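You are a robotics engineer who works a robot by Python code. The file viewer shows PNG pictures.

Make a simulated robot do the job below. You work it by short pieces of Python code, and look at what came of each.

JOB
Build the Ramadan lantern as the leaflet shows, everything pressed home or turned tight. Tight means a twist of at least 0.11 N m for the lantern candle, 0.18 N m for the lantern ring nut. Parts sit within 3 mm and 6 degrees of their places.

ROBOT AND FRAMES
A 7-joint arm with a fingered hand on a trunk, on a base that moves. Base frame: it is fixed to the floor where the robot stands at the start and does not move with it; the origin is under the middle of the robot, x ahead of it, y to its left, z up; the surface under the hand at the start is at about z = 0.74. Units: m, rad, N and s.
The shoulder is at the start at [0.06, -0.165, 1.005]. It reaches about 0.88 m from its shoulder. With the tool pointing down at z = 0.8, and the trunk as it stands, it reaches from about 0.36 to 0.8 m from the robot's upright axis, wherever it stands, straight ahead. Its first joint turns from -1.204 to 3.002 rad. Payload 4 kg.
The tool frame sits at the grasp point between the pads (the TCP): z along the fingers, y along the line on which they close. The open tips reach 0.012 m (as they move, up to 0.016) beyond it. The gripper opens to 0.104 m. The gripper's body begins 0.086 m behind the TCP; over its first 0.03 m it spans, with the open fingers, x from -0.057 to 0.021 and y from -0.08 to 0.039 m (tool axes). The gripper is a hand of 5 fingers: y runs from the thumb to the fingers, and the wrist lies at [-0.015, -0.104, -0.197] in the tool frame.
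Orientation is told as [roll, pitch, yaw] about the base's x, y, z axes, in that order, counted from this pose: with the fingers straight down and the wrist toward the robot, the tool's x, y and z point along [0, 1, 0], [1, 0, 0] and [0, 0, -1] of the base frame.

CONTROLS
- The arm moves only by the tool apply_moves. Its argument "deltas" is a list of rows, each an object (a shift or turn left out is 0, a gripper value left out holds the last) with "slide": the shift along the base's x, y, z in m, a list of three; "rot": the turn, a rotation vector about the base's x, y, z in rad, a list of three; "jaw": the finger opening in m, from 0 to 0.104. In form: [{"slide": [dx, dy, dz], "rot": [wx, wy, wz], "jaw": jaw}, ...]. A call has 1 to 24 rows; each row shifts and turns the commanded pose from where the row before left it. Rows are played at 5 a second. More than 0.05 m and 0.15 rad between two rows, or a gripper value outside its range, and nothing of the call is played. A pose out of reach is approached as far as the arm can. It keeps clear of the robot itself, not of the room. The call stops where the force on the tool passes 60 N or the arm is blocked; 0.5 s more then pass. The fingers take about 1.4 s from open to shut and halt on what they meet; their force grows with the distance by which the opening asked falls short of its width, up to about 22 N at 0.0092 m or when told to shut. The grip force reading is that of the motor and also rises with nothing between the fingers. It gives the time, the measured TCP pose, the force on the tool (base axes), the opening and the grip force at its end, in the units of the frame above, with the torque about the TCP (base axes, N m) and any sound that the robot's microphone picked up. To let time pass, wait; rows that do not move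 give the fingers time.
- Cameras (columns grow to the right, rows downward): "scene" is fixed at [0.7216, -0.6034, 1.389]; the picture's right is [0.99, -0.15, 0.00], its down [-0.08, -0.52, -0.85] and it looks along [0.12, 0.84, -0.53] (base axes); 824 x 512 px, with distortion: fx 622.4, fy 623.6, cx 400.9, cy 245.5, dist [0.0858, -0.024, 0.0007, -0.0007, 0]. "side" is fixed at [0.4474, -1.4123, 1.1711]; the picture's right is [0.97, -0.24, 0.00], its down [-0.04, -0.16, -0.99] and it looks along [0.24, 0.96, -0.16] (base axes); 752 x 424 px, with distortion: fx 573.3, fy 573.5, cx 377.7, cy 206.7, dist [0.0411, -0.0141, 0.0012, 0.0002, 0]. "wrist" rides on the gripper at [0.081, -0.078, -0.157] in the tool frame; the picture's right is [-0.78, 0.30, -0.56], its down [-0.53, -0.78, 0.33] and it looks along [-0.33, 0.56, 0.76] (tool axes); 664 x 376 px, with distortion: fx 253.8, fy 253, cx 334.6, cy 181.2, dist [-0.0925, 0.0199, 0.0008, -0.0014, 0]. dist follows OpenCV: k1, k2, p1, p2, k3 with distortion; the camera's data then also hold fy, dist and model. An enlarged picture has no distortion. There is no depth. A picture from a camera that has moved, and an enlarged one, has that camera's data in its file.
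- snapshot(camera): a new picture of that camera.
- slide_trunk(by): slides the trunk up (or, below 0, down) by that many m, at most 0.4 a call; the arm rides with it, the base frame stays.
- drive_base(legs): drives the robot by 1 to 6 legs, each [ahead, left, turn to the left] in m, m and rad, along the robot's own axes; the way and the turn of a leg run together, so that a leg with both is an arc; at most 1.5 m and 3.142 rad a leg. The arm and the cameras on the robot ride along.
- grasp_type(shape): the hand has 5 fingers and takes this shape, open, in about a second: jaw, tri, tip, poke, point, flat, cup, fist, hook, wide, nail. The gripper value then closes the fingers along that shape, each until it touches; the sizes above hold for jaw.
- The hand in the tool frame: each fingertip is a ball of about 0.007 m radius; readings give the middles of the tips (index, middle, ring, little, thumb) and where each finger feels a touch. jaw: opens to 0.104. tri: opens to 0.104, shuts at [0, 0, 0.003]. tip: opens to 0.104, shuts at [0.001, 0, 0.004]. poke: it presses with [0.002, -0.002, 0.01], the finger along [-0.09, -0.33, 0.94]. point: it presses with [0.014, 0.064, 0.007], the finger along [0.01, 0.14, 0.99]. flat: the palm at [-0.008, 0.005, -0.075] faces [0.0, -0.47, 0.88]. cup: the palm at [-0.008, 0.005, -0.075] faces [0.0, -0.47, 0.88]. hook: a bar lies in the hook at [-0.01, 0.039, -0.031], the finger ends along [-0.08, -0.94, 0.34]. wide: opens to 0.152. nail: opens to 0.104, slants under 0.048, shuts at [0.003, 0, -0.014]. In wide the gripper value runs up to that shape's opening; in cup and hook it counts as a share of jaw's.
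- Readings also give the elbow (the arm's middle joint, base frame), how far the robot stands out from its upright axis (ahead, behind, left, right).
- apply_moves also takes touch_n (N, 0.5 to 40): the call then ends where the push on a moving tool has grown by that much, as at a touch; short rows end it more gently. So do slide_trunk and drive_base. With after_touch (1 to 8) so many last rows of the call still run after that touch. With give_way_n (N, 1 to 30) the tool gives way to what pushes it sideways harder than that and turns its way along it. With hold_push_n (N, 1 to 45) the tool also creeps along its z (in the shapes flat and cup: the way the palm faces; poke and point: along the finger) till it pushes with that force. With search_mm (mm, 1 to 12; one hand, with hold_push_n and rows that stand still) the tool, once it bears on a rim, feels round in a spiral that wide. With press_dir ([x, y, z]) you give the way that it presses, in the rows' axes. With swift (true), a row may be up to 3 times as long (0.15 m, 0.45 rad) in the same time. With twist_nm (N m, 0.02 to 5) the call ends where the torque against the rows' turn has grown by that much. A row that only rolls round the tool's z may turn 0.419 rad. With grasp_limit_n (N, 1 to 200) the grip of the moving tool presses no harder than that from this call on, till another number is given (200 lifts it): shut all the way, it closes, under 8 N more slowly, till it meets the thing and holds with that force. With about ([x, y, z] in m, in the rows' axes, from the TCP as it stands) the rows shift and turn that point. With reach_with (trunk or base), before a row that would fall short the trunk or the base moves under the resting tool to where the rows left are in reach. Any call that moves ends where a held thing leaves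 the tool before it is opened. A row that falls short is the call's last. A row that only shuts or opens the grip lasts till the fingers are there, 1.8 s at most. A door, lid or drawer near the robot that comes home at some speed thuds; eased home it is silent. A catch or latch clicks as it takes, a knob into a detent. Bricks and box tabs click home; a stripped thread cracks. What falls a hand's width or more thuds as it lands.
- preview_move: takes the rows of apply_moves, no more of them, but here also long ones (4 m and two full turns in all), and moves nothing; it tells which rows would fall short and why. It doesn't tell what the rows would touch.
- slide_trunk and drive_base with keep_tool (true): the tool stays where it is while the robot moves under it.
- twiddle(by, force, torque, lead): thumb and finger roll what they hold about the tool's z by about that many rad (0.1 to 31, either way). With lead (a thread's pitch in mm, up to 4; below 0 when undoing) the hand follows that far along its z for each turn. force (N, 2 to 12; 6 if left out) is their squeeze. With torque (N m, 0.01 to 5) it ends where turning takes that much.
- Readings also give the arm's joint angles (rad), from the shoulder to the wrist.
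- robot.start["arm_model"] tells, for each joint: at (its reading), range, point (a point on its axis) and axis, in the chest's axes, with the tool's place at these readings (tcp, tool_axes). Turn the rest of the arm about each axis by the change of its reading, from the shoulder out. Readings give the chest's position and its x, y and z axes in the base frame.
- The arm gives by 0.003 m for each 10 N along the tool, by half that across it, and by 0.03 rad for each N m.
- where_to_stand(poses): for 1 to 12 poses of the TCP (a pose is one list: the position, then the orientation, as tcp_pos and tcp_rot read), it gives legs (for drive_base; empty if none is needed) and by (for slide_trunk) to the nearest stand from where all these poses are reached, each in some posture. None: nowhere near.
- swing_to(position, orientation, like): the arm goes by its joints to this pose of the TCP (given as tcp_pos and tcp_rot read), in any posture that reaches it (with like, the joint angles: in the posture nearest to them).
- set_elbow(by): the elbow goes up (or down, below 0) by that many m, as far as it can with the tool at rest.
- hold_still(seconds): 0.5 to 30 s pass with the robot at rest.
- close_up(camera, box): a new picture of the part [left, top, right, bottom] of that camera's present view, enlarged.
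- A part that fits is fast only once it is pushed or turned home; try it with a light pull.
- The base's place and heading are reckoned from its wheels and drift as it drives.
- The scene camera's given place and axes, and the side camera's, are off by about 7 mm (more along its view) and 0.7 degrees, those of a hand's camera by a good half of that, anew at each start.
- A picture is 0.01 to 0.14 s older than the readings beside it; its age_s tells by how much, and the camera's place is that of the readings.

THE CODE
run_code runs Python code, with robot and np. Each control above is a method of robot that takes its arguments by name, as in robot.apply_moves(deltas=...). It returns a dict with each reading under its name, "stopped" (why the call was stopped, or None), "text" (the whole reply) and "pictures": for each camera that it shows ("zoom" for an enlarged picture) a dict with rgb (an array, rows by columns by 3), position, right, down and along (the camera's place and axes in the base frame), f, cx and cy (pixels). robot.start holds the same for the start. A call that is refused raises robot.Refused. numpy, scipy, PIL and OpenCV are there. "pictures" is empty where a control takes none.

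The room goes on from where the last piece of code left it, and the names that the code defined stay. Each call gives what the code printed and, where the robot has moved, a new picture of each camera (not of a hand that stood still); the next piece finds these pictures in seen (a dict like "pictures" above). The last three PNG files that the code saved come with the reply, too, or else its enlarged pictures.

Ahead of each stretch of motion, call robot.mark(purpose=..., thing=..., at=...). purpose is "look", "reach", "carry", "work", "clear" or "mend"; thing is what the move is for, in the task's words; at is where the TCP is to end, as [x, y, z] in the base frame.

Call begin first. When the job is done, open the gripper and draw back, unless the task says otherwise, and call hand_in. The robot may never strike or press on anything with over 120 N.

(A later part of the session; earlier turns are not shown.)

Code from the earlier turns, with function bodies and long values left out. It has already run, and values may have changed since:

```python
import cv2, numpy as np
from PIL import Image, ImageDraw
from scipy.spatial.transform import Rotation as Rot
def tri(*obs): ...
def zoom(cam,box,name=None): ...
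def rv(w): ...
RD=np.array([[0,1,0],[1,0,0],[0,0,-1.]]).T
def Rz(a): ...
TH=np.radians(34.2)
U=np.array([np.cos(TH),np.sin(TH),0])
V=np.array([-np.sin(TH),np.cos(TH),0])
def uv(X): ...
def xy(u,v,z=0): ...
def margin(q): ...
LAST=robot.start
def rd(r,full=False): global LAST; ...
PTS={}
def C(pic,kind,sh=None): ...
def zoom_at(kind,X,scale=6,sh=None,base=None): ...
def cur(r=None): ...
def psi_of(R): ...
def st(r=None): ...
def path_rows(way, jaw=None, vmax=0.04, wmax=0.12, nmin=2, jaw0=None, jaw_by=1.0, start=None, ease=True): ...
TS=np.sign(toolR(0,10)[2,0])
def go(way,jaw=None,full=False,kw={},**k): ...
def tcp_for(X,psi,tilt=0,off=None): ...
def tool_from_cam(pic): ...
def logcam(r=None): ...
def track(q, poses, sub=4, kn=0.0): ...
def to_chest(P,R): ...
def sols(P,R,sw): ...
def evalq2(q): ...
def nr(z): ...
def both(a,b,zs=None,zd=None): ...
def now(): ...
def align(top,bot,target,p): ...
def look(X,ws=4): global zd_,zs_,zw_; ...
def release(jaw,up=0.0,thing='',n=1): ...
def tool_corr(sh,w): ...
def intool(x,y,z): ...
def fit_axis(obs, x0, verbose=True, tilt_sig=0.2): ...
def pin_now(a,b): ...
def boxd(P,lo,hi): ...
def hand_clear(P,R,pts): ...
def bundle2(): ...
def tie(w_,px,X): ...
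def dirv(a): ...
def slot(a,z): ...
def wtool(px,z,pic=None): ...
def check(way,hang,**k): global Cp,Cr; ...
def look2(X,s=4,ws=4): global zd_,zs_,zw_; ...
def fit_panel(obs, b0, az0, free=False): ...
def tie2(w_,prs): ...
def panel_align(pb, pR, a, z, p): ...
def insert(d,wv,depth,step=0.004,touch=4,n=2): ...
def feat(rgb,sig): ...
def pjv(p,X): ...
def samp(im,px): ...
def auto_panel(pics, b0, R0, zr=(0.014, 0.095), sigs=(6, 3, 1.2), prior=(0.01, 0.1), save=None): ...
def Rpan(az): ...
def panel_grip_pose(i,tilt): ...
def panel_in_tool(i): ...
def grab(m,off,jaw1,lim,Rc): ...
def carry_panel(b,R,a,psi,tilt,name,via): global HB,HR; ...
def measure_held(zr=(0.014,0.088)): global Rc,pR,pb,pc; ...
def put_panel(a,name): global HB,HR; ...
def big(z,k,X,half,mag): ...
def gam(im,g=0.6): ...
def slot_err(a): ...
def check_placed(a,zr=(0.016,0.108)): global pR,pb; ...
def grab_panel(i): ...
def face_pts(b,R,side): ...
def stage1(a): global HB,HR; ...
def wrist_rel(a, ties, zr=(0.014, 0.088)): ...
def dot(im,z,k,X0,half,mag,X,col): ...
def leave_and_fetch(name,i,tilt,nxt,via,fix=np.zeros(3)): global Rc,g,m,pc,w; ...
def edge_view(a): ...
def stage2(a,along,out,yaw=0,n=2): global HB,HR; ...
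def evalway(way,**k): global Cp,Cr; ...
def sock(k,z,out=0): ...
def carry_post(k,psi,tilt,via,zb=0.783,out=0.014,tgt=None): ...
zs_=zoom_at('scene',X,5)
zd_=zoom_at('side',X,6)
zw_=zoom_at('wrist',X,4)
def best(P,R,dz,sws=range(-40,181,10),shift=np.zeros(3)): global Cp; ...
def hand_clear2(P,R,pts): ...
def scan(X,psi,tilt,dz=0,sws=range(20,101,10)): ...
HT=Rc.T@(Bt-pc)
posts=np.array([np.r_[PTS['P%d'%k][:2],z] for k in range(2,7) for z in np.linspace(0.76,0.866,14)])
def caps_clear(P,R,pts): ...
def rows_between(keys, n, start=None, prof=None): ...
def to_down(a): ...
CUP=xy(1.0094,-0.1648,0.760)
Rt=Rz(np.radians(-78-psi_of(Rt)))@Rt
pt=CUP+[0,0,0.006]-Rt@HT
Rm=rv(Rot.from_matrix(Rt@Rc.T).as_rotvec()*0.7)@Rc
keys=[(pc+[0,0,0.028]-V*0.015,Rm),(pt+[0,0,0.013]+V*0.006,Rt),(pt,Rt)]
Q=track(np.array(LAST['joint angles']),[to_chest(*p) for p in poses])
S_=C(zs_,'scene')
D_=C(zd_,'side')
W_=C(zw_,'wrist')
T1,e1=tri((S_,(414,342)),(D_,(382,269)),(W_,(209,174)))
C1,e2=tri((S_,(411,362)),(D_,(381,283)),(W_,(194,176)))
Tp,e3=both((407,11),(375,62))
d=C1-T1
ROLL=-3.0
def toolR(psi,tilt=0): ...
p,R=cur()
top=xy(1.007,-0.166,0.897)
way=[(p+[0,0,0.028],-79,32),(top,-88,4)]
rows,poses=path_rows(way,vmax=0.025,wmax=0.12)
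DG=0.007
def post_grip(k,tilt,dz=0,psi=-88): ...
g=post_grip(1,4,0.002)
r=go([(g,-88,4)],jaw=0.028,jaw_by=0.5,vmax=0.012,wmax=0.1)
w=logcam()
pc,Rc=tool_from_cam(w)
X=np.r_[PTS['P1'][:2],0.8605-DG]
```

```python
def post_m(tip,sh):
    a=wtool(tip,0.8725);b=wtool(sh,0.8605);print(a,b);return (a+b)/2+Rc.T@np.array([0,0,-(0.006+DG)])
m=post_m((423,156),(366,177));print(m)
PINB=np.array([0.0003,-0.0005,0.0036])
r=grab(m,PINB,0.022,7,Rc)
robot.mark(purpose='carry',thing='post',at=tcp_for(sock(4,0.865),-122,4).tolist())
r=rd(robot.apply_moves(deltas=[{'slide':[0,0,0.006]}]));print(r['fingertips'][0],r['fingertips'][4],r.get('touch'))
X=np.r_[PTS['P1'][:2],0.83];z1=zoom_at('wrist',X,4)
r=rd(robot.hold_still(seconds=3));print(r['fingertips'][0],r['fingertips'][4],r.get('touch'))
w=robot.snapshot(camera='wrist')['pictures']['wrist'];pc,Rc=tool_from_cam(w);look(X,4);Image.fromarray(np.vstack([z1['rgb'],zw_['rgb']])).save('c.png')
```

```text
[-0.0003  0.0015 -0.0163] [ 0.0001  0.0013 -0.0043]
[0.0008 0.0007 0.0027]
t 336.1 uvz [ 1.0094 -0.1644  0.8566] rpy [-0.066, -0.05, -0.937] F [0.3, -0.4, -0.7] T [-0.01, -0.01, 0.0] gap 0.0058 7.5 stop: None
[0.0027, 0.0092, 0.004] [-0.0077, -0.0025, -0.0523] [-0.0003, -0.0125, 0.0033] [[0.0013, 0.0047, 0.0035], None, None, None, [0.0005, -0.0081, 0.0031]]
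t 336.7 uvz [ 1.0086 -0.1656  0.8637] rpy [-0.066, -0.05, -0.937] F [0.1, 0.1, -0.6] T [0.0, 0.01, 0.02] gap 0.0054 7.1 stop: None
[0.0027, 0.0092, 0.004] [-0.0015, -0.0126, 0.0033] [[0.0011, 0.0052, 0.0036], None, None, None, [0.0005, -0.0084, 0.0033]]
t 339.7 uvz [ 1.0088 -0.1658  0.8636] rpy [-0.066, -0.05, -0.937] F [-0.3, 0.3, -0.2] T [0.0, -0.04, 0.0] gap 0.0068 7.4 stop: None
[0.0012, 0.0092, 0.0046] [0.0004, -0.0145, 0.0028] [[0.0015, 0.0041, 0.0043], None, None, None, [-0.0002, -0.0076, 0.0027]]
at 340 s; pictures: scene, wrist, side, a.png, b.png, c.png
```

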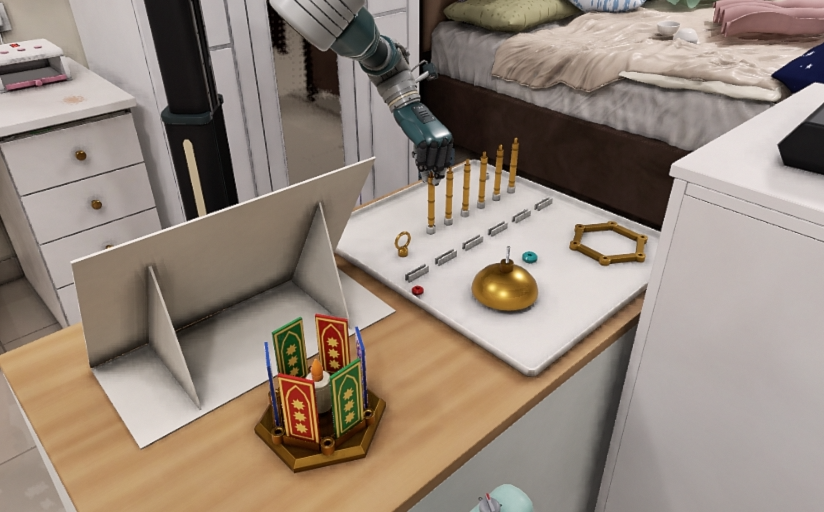

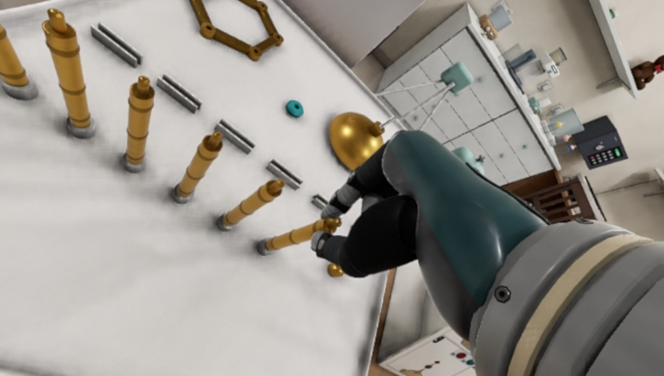

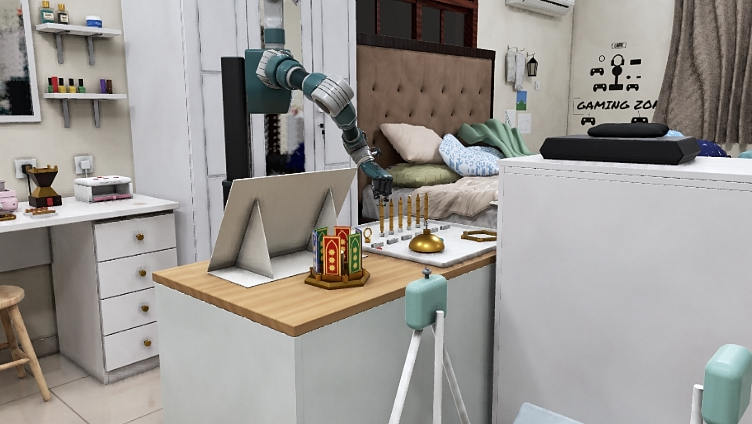

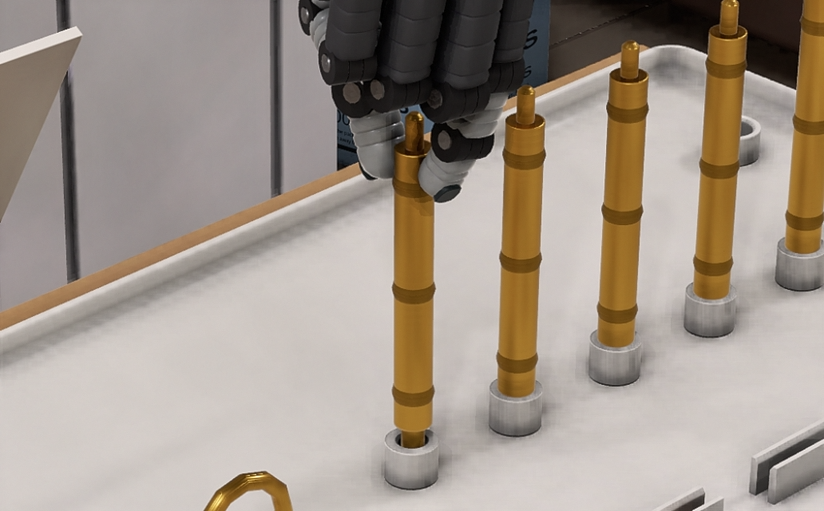

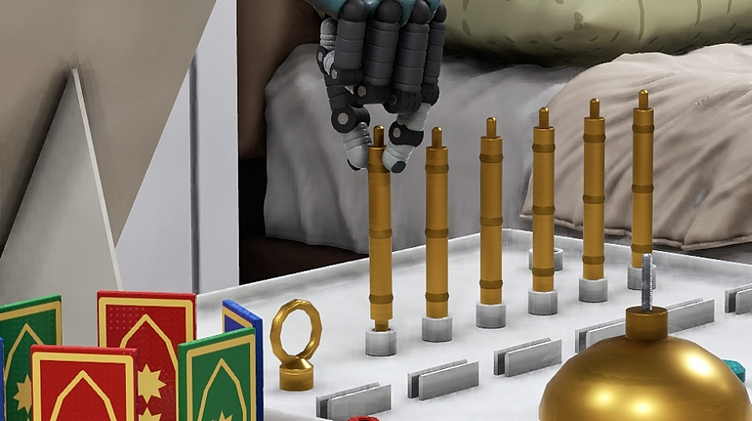

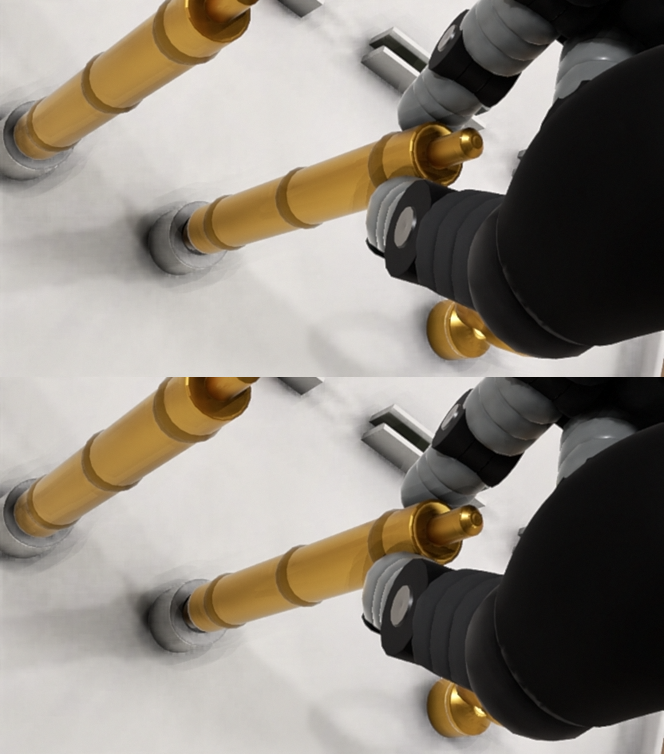

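```python
ims=[]
for i in range(3):
    r=robot.hold_still(seconds=1.5);LAST=r;print(r['finger_force'],r['fingertips'][0],r['fingertips'][4],r.get('touch'))
    z=zoom('wrist',[285,195,375,255]);ims.append(z['rgb'])
Image.fromarray(np.vstack(ims)).save('c.png')
```

```text
6.9 [0.0012, 0.0092, 0.0046] [0.0004, -0.0145, 0.0028] [[0.0017, 0.0037, 0.0044], None, None, None, [0.0002, -0.0088, 0.0028]]
7.2 [0.0012, 0.0092, 0.0046] [0.0004, -0.0145, 0.0028] [[0.0013, 0.004, 0.0042], None, None, None, [0.0, -0.0083, 0.0026]]
7.5 [0.0012, 0.0092, 0.0046] [0.0004, -0.0145, 0.0028] [[0.0014, 0.0044, 0.0042], None, None, None, [-0.0001, -0.0081, 0.0031]]
at 344 s; pictures: scene, wrist, side, c.png
```

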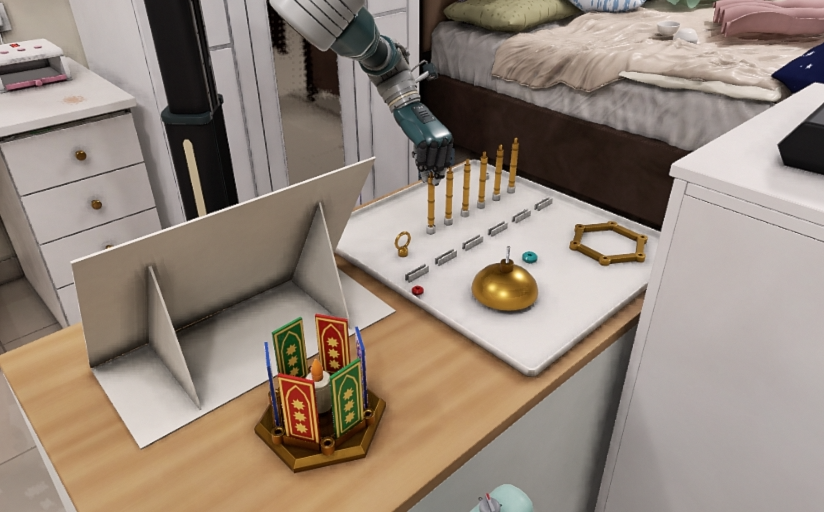

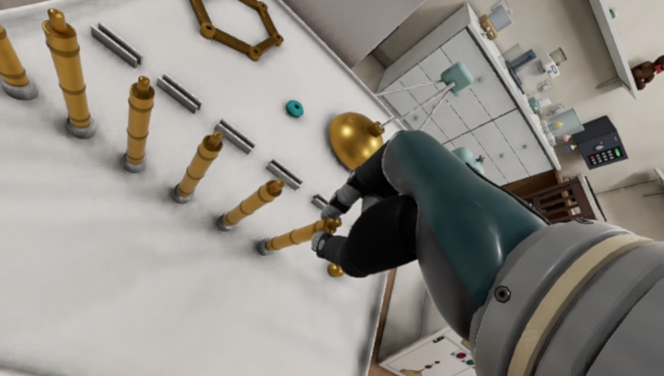

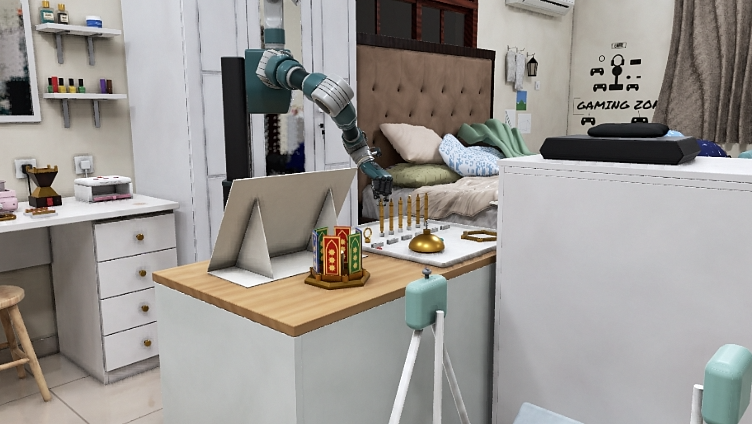

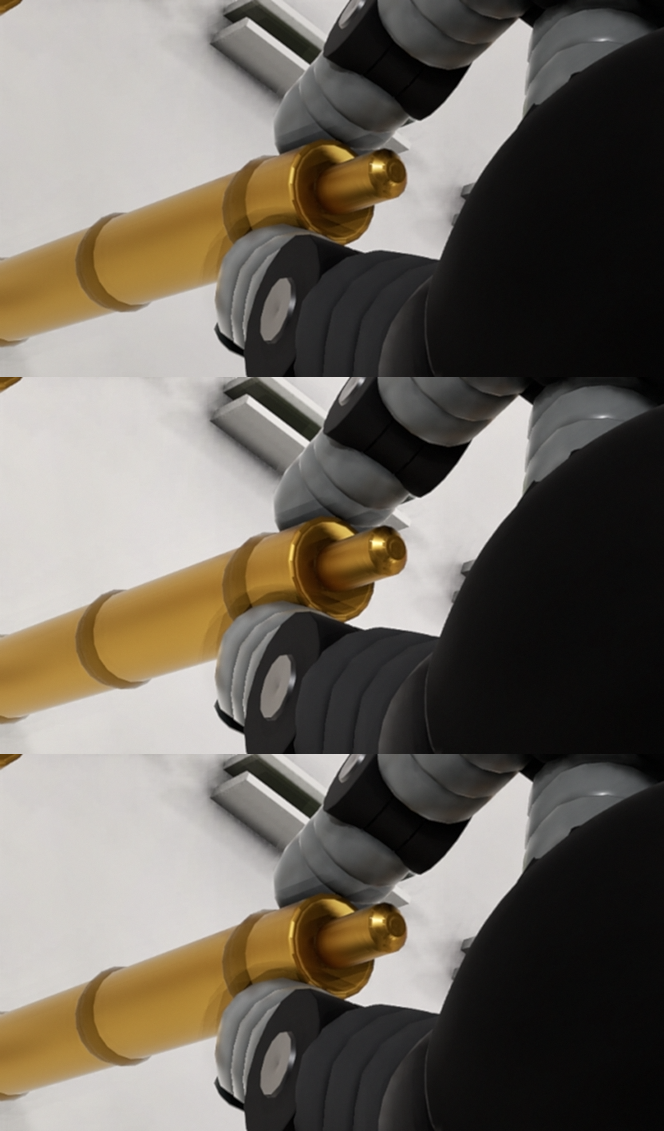

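```python
LB=0.1125-DG
def carry_post(k,psi,tilt,via,zb=0.783,out=0.014,tgt=None,psi0=-88,lift=0.035):
    p,R0=cur()
    tgt=tcp_for(sock(k,zb+LB,out),psi,tilt,PINB) if tgt is None else tgt
    way=[(p+[0,0,lift],psi0,tilt)]+[(x,ps,tilt) for x,ps in via(tgt)]+[(tgt,psi,tilt)]
    c,Q=check(way,0.12,vmax=0.036,wmax=0.12);assert c>0.02 and min(margin(q) for q in Q)>0.08
    robot.mark(purpose='carry',thing='post',at=tcp_for(sock(k,0.864),psi,tilt,PINB).tolist())
    r=go(way,vmax=0.036,wmax=0.12);logcam();print(r.get('touch'))
carry_post(4,-122,4,lambda t:[(xy(0.96,-0.25,0.915),-95),(xy(0.84,-0.39,0.93),-110),(xy(0.68,-0.478,0.915),-120),(xy(0.57,-0.485,0.90),-122)],lift=0.028)
pc,Rc=now();look2(pc-[0,0,0.07],4,4)
```

```text
rows 20 min clear 0.049 at row 8 min margin 0.36 err 0.0000 max dq 0.09 end sw 42 [ 1.13  1.55 -2.03  1.    1.11 -0.49  1.42]
t 348.7 uvz [ 0.5234 -0.4632  0.8933] rpy [-0.074, -0.053, -1.525] F [0.6, -0.6, -0.3] T [0.01, -0.02, -0.01] gap 0.0064 6.6 stop: None
   psi -121.6 sw 43 q [ 1.107  1.569 -1.981  1.047  1.051 -0.511  1.466] elbow [ 0.5872 -0.1157  1.2935] chest z 1.3087 leaflet wrist 0.092
   miss mm [0.9 0.4 1.2]
[[0.0006, 0.0041, 0.0037], None, None, None, [0.0005, -0.0082, 0.0026]]
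at 349 s; pictures: scene, wrist, side, a.png, b.png, c.png
```

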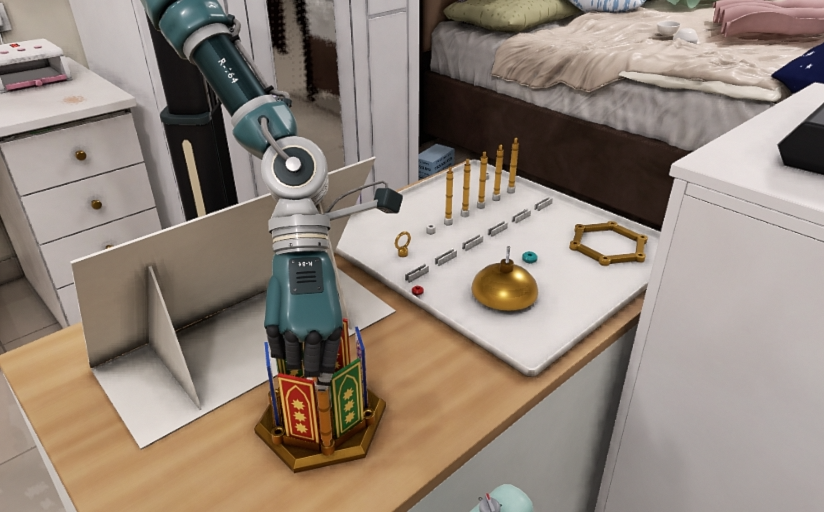

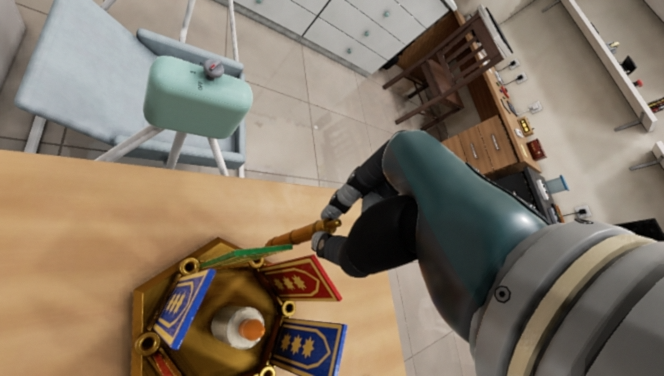

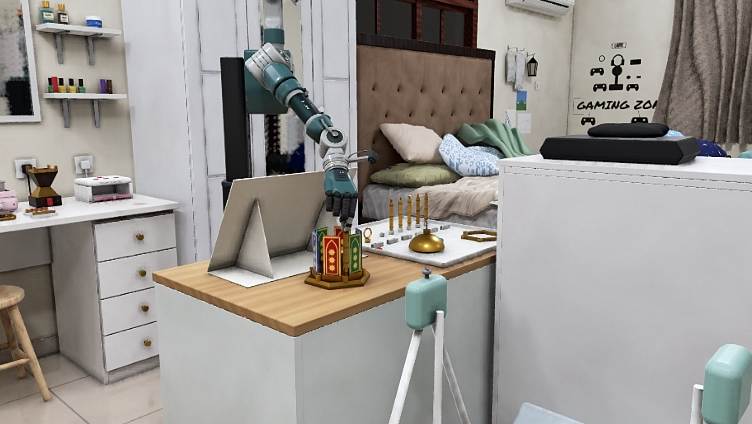

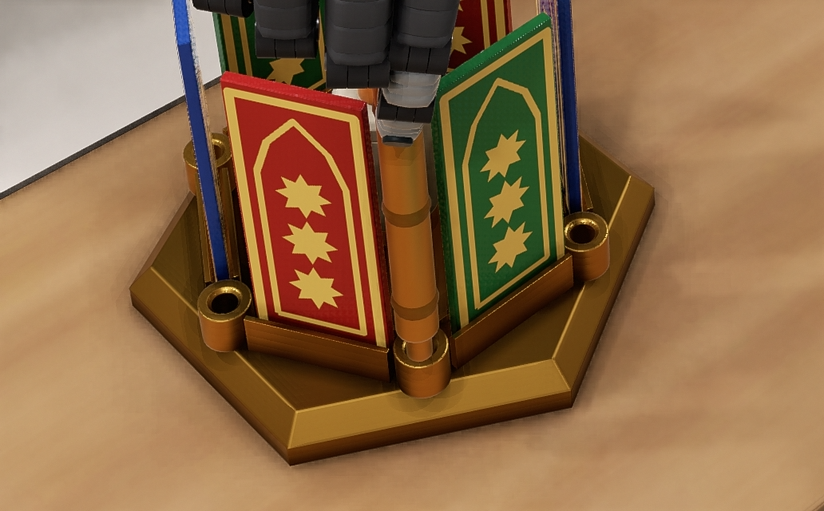

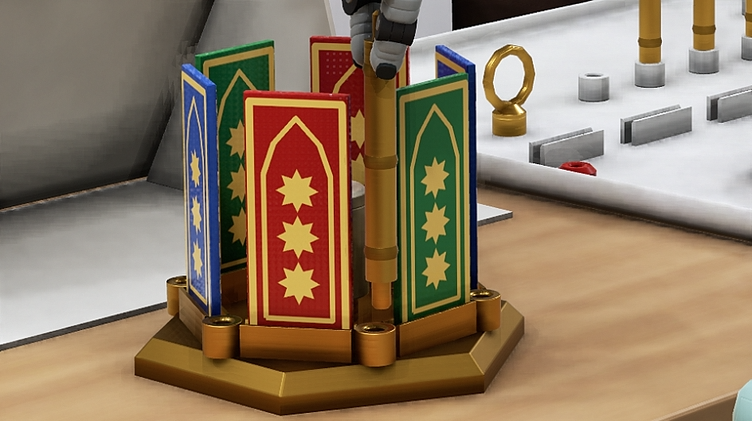

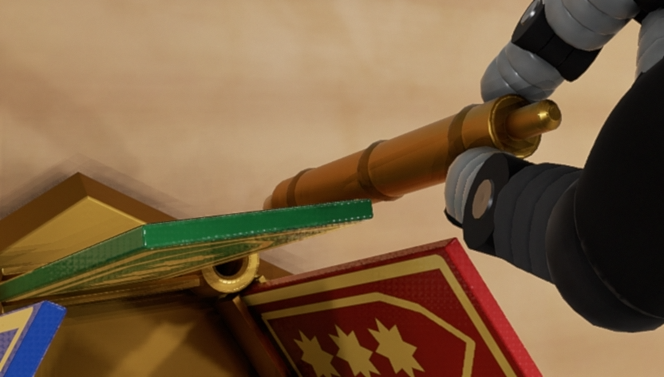

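```python
from scipy.ndimage import map_coordinates
from scipy.optimize import minimize
BEADS=(0.0232,0.0622,0.1012);HS=0.1124
def gradpic(p,sg):
    f=cv2.GaussianBlur(np.sqrt(p['rgb'].astype(np.float32)/255),(0,0),sg)
    return np.stack([cv2.Sobel(f,cv2.CV_32F,1,0,ksize=3),cv2.Sobel(f,cv2.CV_32F,0,1,ksize=3)])/8*sg
def post_edges(b,a,o,hr):
    # points on the outline and a second point along each edge
    P=[];T=[];v=o-(b+a*0.06);e1=np.cross(a,v);e1/=np.linalg.norm(e1);e2=np.cross(e1,a)
    def sil(h,r):
        c=b+a*h;vv=o-c;vv-=a*(vv@a);dd=np.linalg.norm(vv);u1=vv/dd;u2=np.cross(a,u1);k=r/dd
        for s in(1,-1): P.append(c+r*(u1*k+s*u2*np.sqrt(1-k*k)));T.append(a)
    def arc(h,r,lim=70,n=9):
        for t in np.radians(np.linspace(-lim,lim,n)): P.append(b+a*h+r*(e2*np.cos(t)+e1*np.sin(t)));T.append(-e2*np.sin(t)+e1*np.cos(t))
    for h in np.arange(0.013,0.112,0.002):
        if hr[0]<=h<=hr[1] and min(abs(h-x) for x in BEADS)>0.0035: sil(h,0.0065)
    for x in BEADS:
        if hr[0]<=x<=hr[1]: arc(x-0.0028,0.0065);arc(x+0.0028,0.0065)
    if hr[0]<=0:
        for h in(0.0015,0.003,0.0045,0.006): sil(h,0.004)
        arc(0.0004,0.0038,60,7)
    if hr[0]<=0.012: arc(0.012,0.0065)
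    if hr[1]>=0.12:
        arc(HS,0.0065,150,15)
        for h in np.arange(0.114,0.122,0.002): sil(h,0.003)
    return np.array(P),np.array(T)
def auto_post(views,b0,a0,prior=(0.003,0.03),sgs=(4,2,1.1),show=True):
    # views: (corrected picture, is_wrist, (hmin,hmax))
    x=np.zeros(8);mid=b0+a0*0.1;f1=np.cross(a0,[1,0,0]);f1/=np.linalg.norm(f1);f2=np.cross(a0,f1)
    def pose(x):
        a=a0+(f1*x[3]+f2*x[4])*0.01;a/=np.linalg.norm(a);return mid+x[:3]*1e-3-a*0.1,a
    for sg in sgs:
        G=[gradpic(p,sg) for p,_,_ in views]
        def sc(x,each=False):
            b,a=pose(x);out=[]
            for (p,isw,hr),g in zip(views,G):
                P,T=post_edges(b+(x[5:]*1e-3 if isw else 0),a,p['position'],hr);q=pjv(p,P);t=pjv(p,P+T*1e-4)-q;t/=np.linalg.norm(t,axis=1)[:,None]+1e-9
                gx=samp3(g[0],q);gy=samp3(g[1],q);gn=np.linalg.norm(gx*t[:,1:2]-gy*t[:,:1],axis=1);out.append(np.sum(gn/(gn+0.03))if not each else round(float(np.mean(gn/(gn+0.03))),2))
            if each: return out
            return -sum(out)+0.5*np.sum((x[:3]*1e-3/prior[0])**2)+0.5*np.sum((x[3:5]*0.01/prior[1])**2)+0.5*np.sum((x[5:]/0.8)**2)
        x=minimize(sc,x,method='L-BFGS-B',options=dict(eps=0.03,maxiter=40)).x
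    b,a=pose(x);print('foot',uv(b),'shoulder',uv(b+a*HS),'lean %.1f'%np.degrees(np.arccos(a[2])),'match',sc(x,True),'wrist off',(uv(x[5:])).round(1))
    if show:
        for n,(p,isw,hr) in zip('abc',views):
            im=p['rgb'].copy();P,T=post_edges(b+(x[5:]*1e-3 if isw else 0),a,p['position'],hr)
            for q in pjv(p,P): cv2.circle(im,(int(round(q[0]*16)),int(round(q[1]*16))),12,(0,255,255),-1,cv2.LINE_AA,4)
            Image.fromarray(im).save(n+'.png')
    return b,a
def samp3(g,q): return cv2.remap(g,q[:,0].astype(np.float32)[:,None],q[:,1].astype(np.float32)[:,None],cv2.INTER_LINEAR,borderMode=cv2.BORDER_CONSTANT)[:,0]
def look_post(b,a):
    global zs_,zd_,zw_
    zs_=zoom_at('scene',b+a*0.05,6);zd_=zoom_at('side',b+a*0.055,6);zw_=zoom_at('wrist',b+a*0.07,5)
print(uv(both((420,354),(381,307))[0]))
a0=np.array([0,0,1.]);b0=pc+Rc@np.array([0.0005,-0.002,0.0032])-a0*LB;print(uv(b0));look_post(b0,a0)
qb,qa=auto_post([(C(zs_,'scene'),0,(0,0.08)),(C(zd_,'side'),0,(0,0.095)),(C(zw_,'wrist'),1,(0.03,0.125))],b0,a0)
```

```text
[ 0.5208 -0.4631  0.7834]
[ 0.5228 -0.4617  0.7839]
foot [ 0.5216 -0.4624  0.7831] shoulder [ 0.5227 -0.4625  0.8955] lean 0.6 match [0.69, 0.7, 0.56] wrist off [-0.2  0.4 -0.6]
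at 349 s; pictures: a.png, b.png, c.png
```

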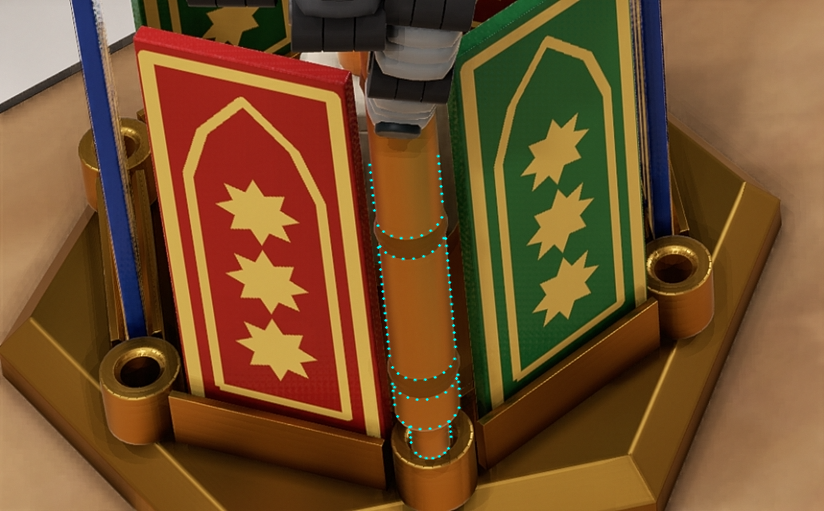

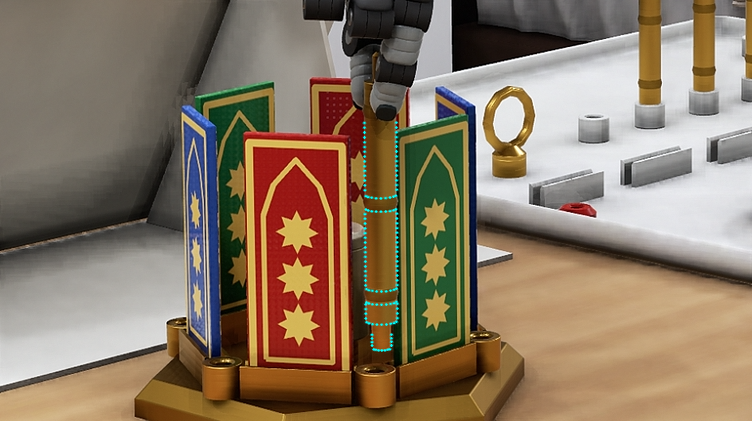

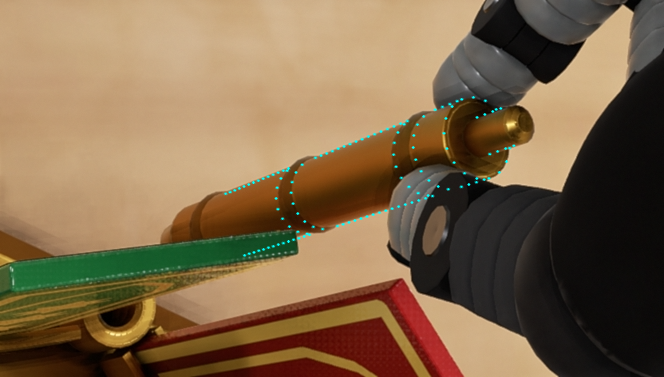

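```python
def post_err(k):
    e=qb-sock(k,0);t=qb+qa*HS-sock(k,0);n=dirv(60*k);s=dirv(60*k+90)
    print('foot out %.1f ccw %.1f z %.4f | top out %.1f ccw %.1f'%(e@n*1e3,e@s*1e3,qb[2],t@n*1e3,t@s*1e3))
def measure_post(k,hs=(0,0.08),hd=(0,0.095),hw=(0.03,0.125),use='sdw',hold=True):
    global pc,Rc,qb,qa
    pc,Rc=now()
    b0,a0=(pc+Rc@QB,Rc@QA) if hold else (qb,qa)
    look_post(b0,a0);print('predicted',uv(b0))
    vs=[v for c,v in zip('sdw',[(C(zs_,'scene'),0,hs),(C(zd_,'side'),0,hd),(C(zw_,'wrist'),1,hw)]) if c in use]
    qb,qa=auto_post(vs,b0,a0);post_err(k)
def keep_post():
    global QB,QA
    QB=Rc.T@(qb-pc);QA=Rc.T@qa
keep_post()
d,wv=align(qb+qa*0.1,qb,sock(4,0.7765),pc);print(uv(d),np.degrees(wv))
rows=[{'slide':(d*a).tolist(),'rot':(wv*a).tolist()} for a in(0.3,0.3,0.28,0.12)]+[{'slide':[0,0,-0.003]}]*7
r=rd(robot.apply_moves(deltas=rows,touch_n=3));print([l for l in r['text'].split('\n') if 'heard' in l],r.get('touch'));logcam()
measure_post(4,hs=(0.012,0.08),hd=(0.012,0.095))
```

```text
[ 0.0071  0.0112 -0.0066] [ 0.2594 -0.4994  0.    ]
t 350.8 uvz [ 0.5293 -0.454   0.8781] rpy [-0.068, -0.054, -1.528] F [0.5, 1.0, 0.4] T [-0.02, -0.02, 0.01] gap 0.0064 7.5 stop: stopped in row 8: the force on the tool changed by as much as was asked; the commanded pose now lies on the row's line, as far along as the tool got
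[] [[0.0014, 0.0038, 0.0036], None, None, None, [0.0001, -0.0081, 0.0027]]
predicted [ 0.5289 -0.4544  0.7701]
foot [ 0.5287 -0.4541  0.7704] shoulder [ 0.5289 -0.4539  0.8828] lean 0.2 match [0.65, 0.7, 0.55] wrist off [ 0.1  0.3 -0.8]
foot out 3.0 ccw 0.5 z 0.7704 | top out 2.7 ccw 0.6
at 351 s; pictures: scene, wrist, side, a.png, b.png, c.png
```

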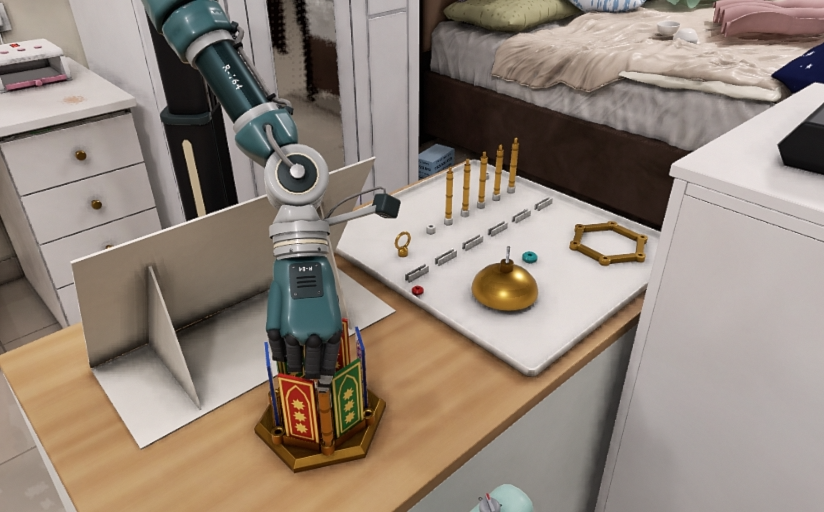

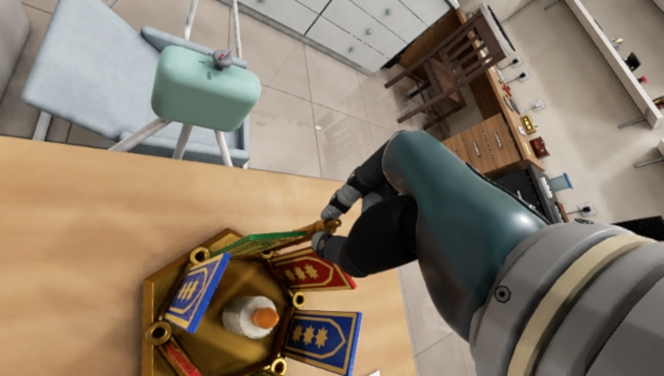

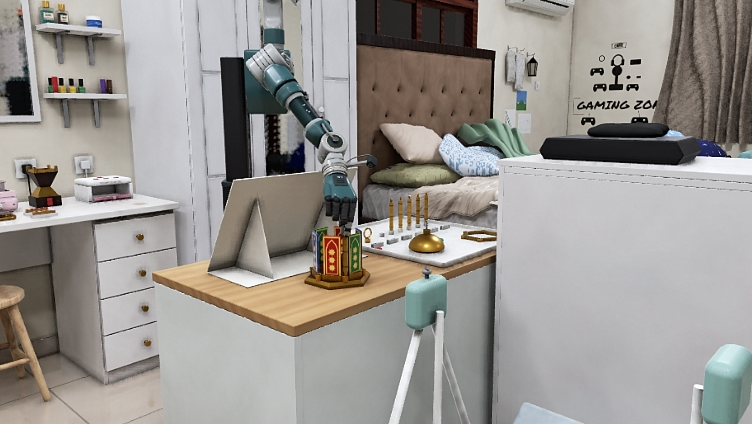

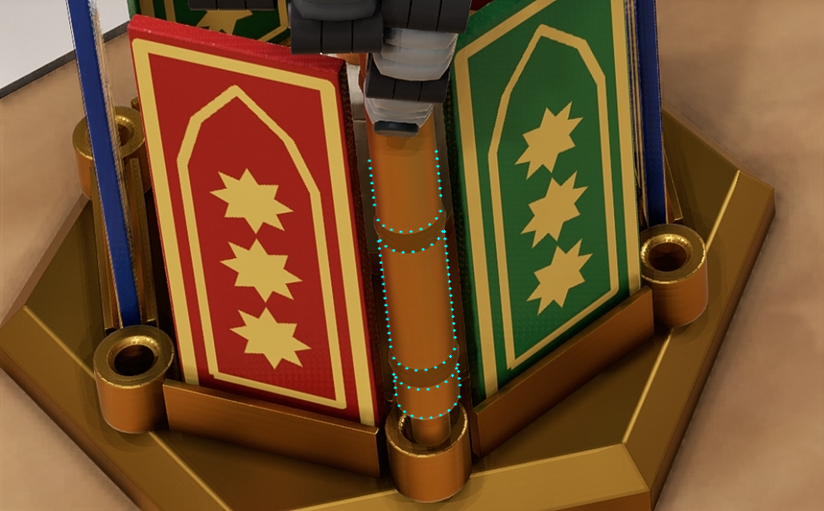

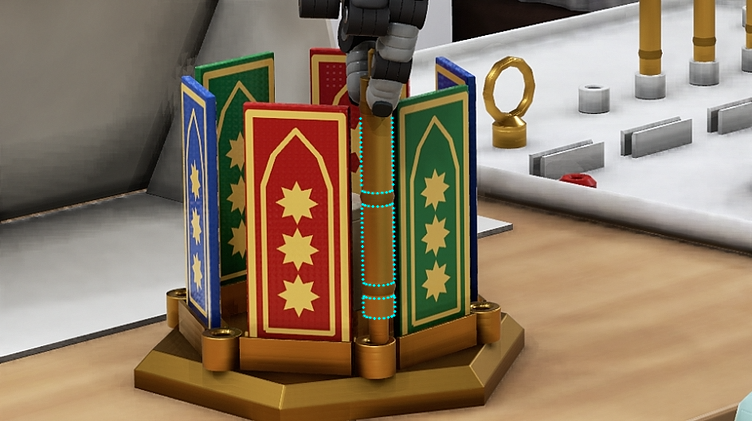

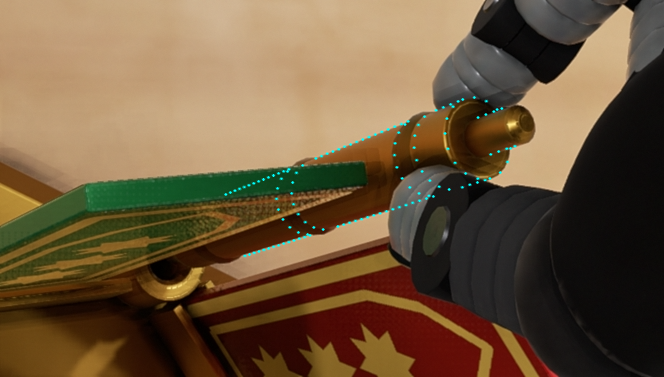

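```python
keep_post();e=sock(4,qb[2])-qb
rows=[{'slide':(e*0.3+[0,0,0.002]).tolist()},{'slide':(e*0.7).tolist()},{}]+[{'slide':[0,0,-0.003]}]*6
r=rd(robot.apply_moves(deltas=rows,touch_n=4));print([l for l in r['text'].split('\n') if 'heard' in l],r.get('touch'));logcam()
measure_post(4,hs=(0.012,0.08),hd=(0.012,0.095))
```

```text
t 353.3 uvz [ 0.5289 -0.4497  0.8673] rpy [-0.068, -0.057, -1.527] F [0.4, -0.8, 1.0] T [0.01, 0.01, -0.02] gap 0.0042 7.0 stop: stopped in row 9: the force on the tool changed by as much as was asked; the commanded pose now lies on the row's line, as far along as the tool got
['heard: snap'] [[0.0011, 0.0053, 0.0044], None, None, None, [0.0011, -0.0073, 0.0033]]
predicted [ 0.5289 -0.4508  0.7587]
foot [ 0.5296 -0.4508  0.7581] shoulder [ 0.529  -0.4512  0.8705] lean 0.4 match [0.65, 0.6, 0.54] wrist off [ 0.2 -0.5 -0.2]
foot out -0.3 ccw -0.4 z 0.7581 | top out 0.3 ccw -0.7
at 353 s; pictures: scene, wrist, side, a.png, b.png, c.png
```

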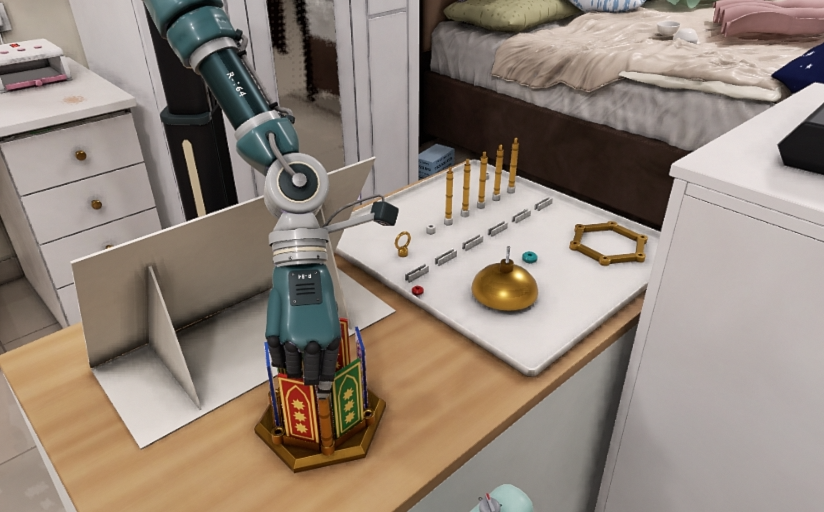

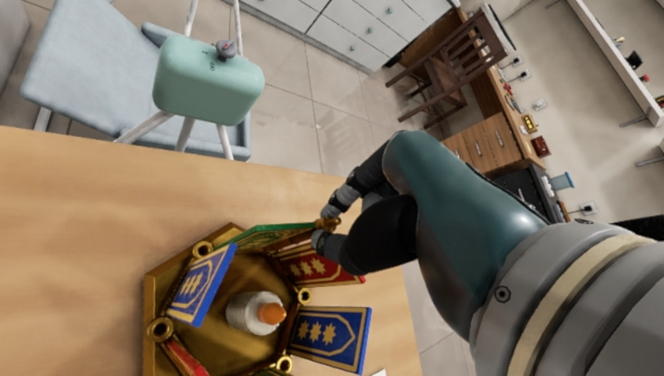

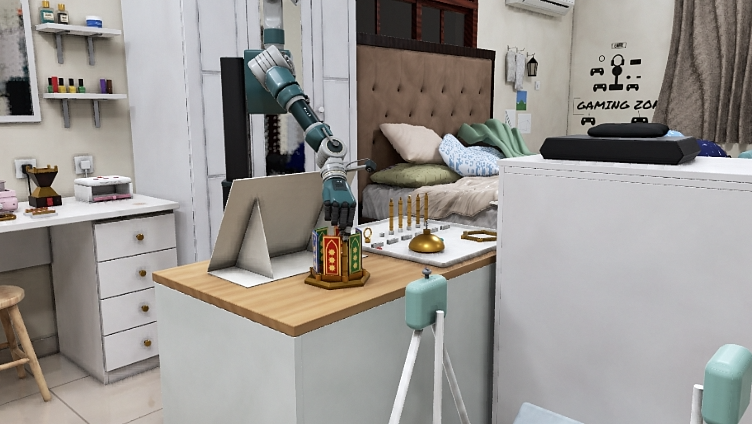

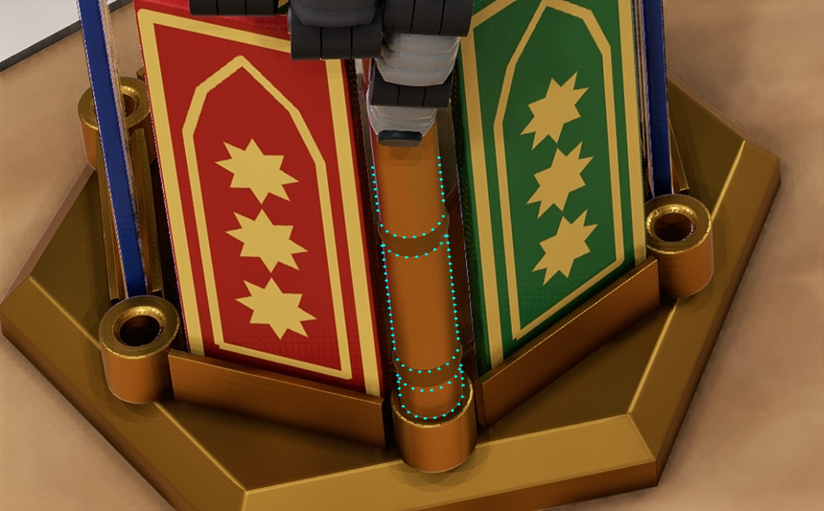

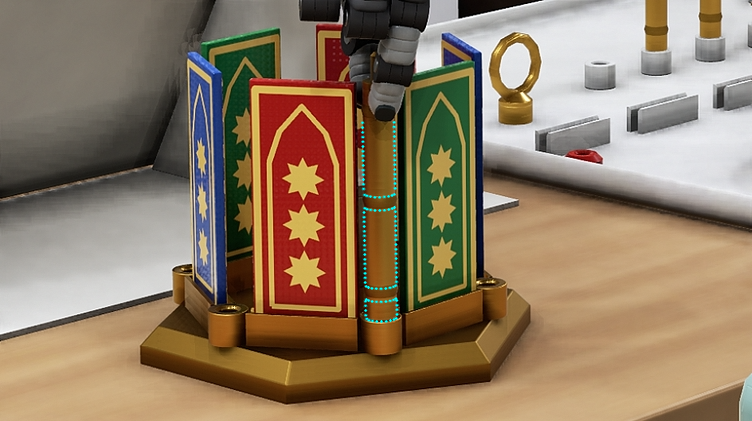

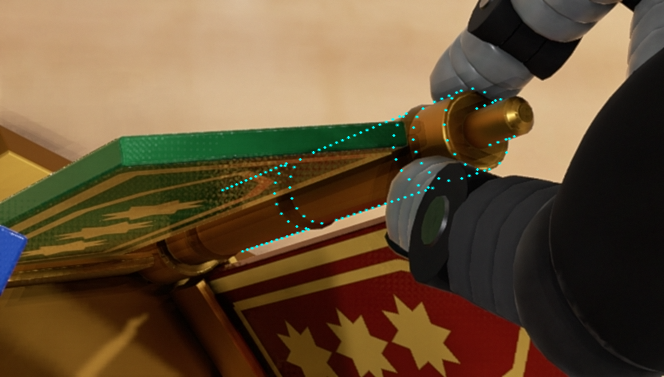

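```python
def pull_check(thing,touch=2,n=3):
    robot.mark(purpose='work',thing=thing,at=cur()[0].tolist())
    r=rd(robot.apply_moves(deltas=[{'slide':[0,0,0.0015]}]*n,touch_n=touch));print([l for l in r['text'].split('\n') if 'heard' in l]);return r
def leave_post_and_fetch(i,tilt,via,psi1=-88):
    global w,pc,Rc
    p,R=cur();robot.mark(purpose='clear',thing='post',at=(p+[0,0,0.04]).tolist())
    rd(robot.apply_moves(deltas=[{'jaw':0.024}]));p,R=cur();psi0=psi_of(R);psi0-=360*(psi0>60);tilt0=np.degrees(np.arcsin(R[2,0]))*TS
    g=post_grip(i,tilt,0.001,psi1)
    way=[(p+[0,0,0.042],psi0,tilt0)]+via+[(g+[0,0,0.045],psi1,tilt),(g,psi1,tilt)]
    c,Q=check(way,0.01,vmax=0.045,wmax=0.14);assert c>0.015 and min(margin(q) for q in Q)>0.05
    robot.mark(purpose='reach',thing='post',at=g.tolist())
    r=go(way,jaw=0.028,jaw_by=0.5,vmax=0.045,wmax=0.14);w=logcam();pc,Rc=tool_from_cam(w)
    return find_post(i)
def find_post(i):
    global zw_,m
    b0=np.r_[PTS['P%d'%i][:2],0.8605-HS];a0=np.array([0,0,1.]);zw_=zoom_at('wrist',b0+a0*0.095,6);W_=C(zw_,'wrist')
    b,a=auto_post([(W_,0,(0.04,0.125))],b0,a0,prior=(0.002,0.004),sgs=(6,3,1.5))
    X=b+a*(HS-DG);m=Rc.T@(X-pc);print('m',m,'by pose',Rc.T@(b0+a0*(HS-DG)-pc))
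r=pull_check('post')
measure_post(4,hs=(0.012,0.08),hd=(0.012,0.095))
assert qb[2]<0.7592
leave_post_and_fetch(2,0,[(xy(0.66,-0.45,0.93),-120,2),(xy(0.86,-0.385,0.94),-108,0),(xy(1.02,-0.225,0.925),-92,0)])
qb,qa=sock(4,0.7583),np.array([0,0,1.]);z4=zoom_at('side',sock(4,0.82),6);Image.fromarray(z4['rgb']).save('b.png')
for a in(210,270): check_placed(a)
```

```text
t 354.3 uvz [ 0.5293 -0.4497  0.8676] rpy [-0.068, -0.057, -1.527] F [-0.2, -1.2, -0.8] T [0.02, 0.07, -0.02] gap 0.0043 6.9 stop: stopped in row 3: the force on the tool changed by as much as was asked; the commanded pose now lies on the row's line, as far along as the tool got
[]
predicted [ 0.5292 -0.4508  0.759 ]
foot [ 0.5292 -0.4512  0.7582] shoulder [ 0.5292 -0.4511  0.8706] lean 0.0 match [0.64, 0.6, 0.55] wrist off [ 0.3 -0.3 -0.1]
foot out 0.2 ccw -0.5 z 0.7582 | top out 0.1 ccw -0.5
t 356.6 uvz [ 0.5306 -0.45    0.869 ] rpy [-0.068, -0.057, -1.527] F [-0.1, 0.3, 0.3] T [0.0, -0.01, -0.01] gap 0.0224 0.0 stop: None
rows 18 min clear 0.054 at row 8 min margin 0.41 err 0.0000 max dq 0.12 end sw 83 [ 1.08  0.87 -1.85  1.98  0.37 -1.53  2.21]
t 361.2 uvz [ 1.059  -0.1642  0.8608] rpy [0.004, -0.051, -0.937] F [0.4, 0.4, -0.5] T [-0.01, -0.01, 0.03] gap 0.0239 0.0 stop: None
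   psi -87.9 sw 84 q [ 1.07   0.883 -1.843  2.002  0.353 -1.531  2.211] elbow [ 0.78   -0.1798  1.194 ] chest z 1.3107 leaflet el 0.136
   miss mm [0.9 1.9 3.3]
foot [ 1.0592 -0.1663  0.7465] shoulder [ 1.0593 -0.1661  0.8589] lean 0.1 match [0.75] wrist off [-0. -0. -0.]
m [ 0.0007 -0.0002  0.0077] by pose [ 0.     -0.0003  0.0061]
bottom [ 0.5134 -0.4234  0.7572] top [ 0.5133 -0.4237  0.8692] az 119.6 match [1.0, 0.99] wrist off [0. 0. 0.]
bottom along -0.7 out 0.1 z 0.7572 yaw -0.7 | top along -0.9 out 0.4
bottom [ 0.5642 -0.4506  0.7571] top [ 0.5641 -0.4509  0.8691] az -178.9 match [0.99, 0.99] wrist off [0. 0. 0.]
bottom along -1.4 out -0.4 z 0.7571 yaw 0.8 | top along -1.2 out -0.1
at 361 s; pictures: scene, wrist, side, c.png, a.png, b.png
```

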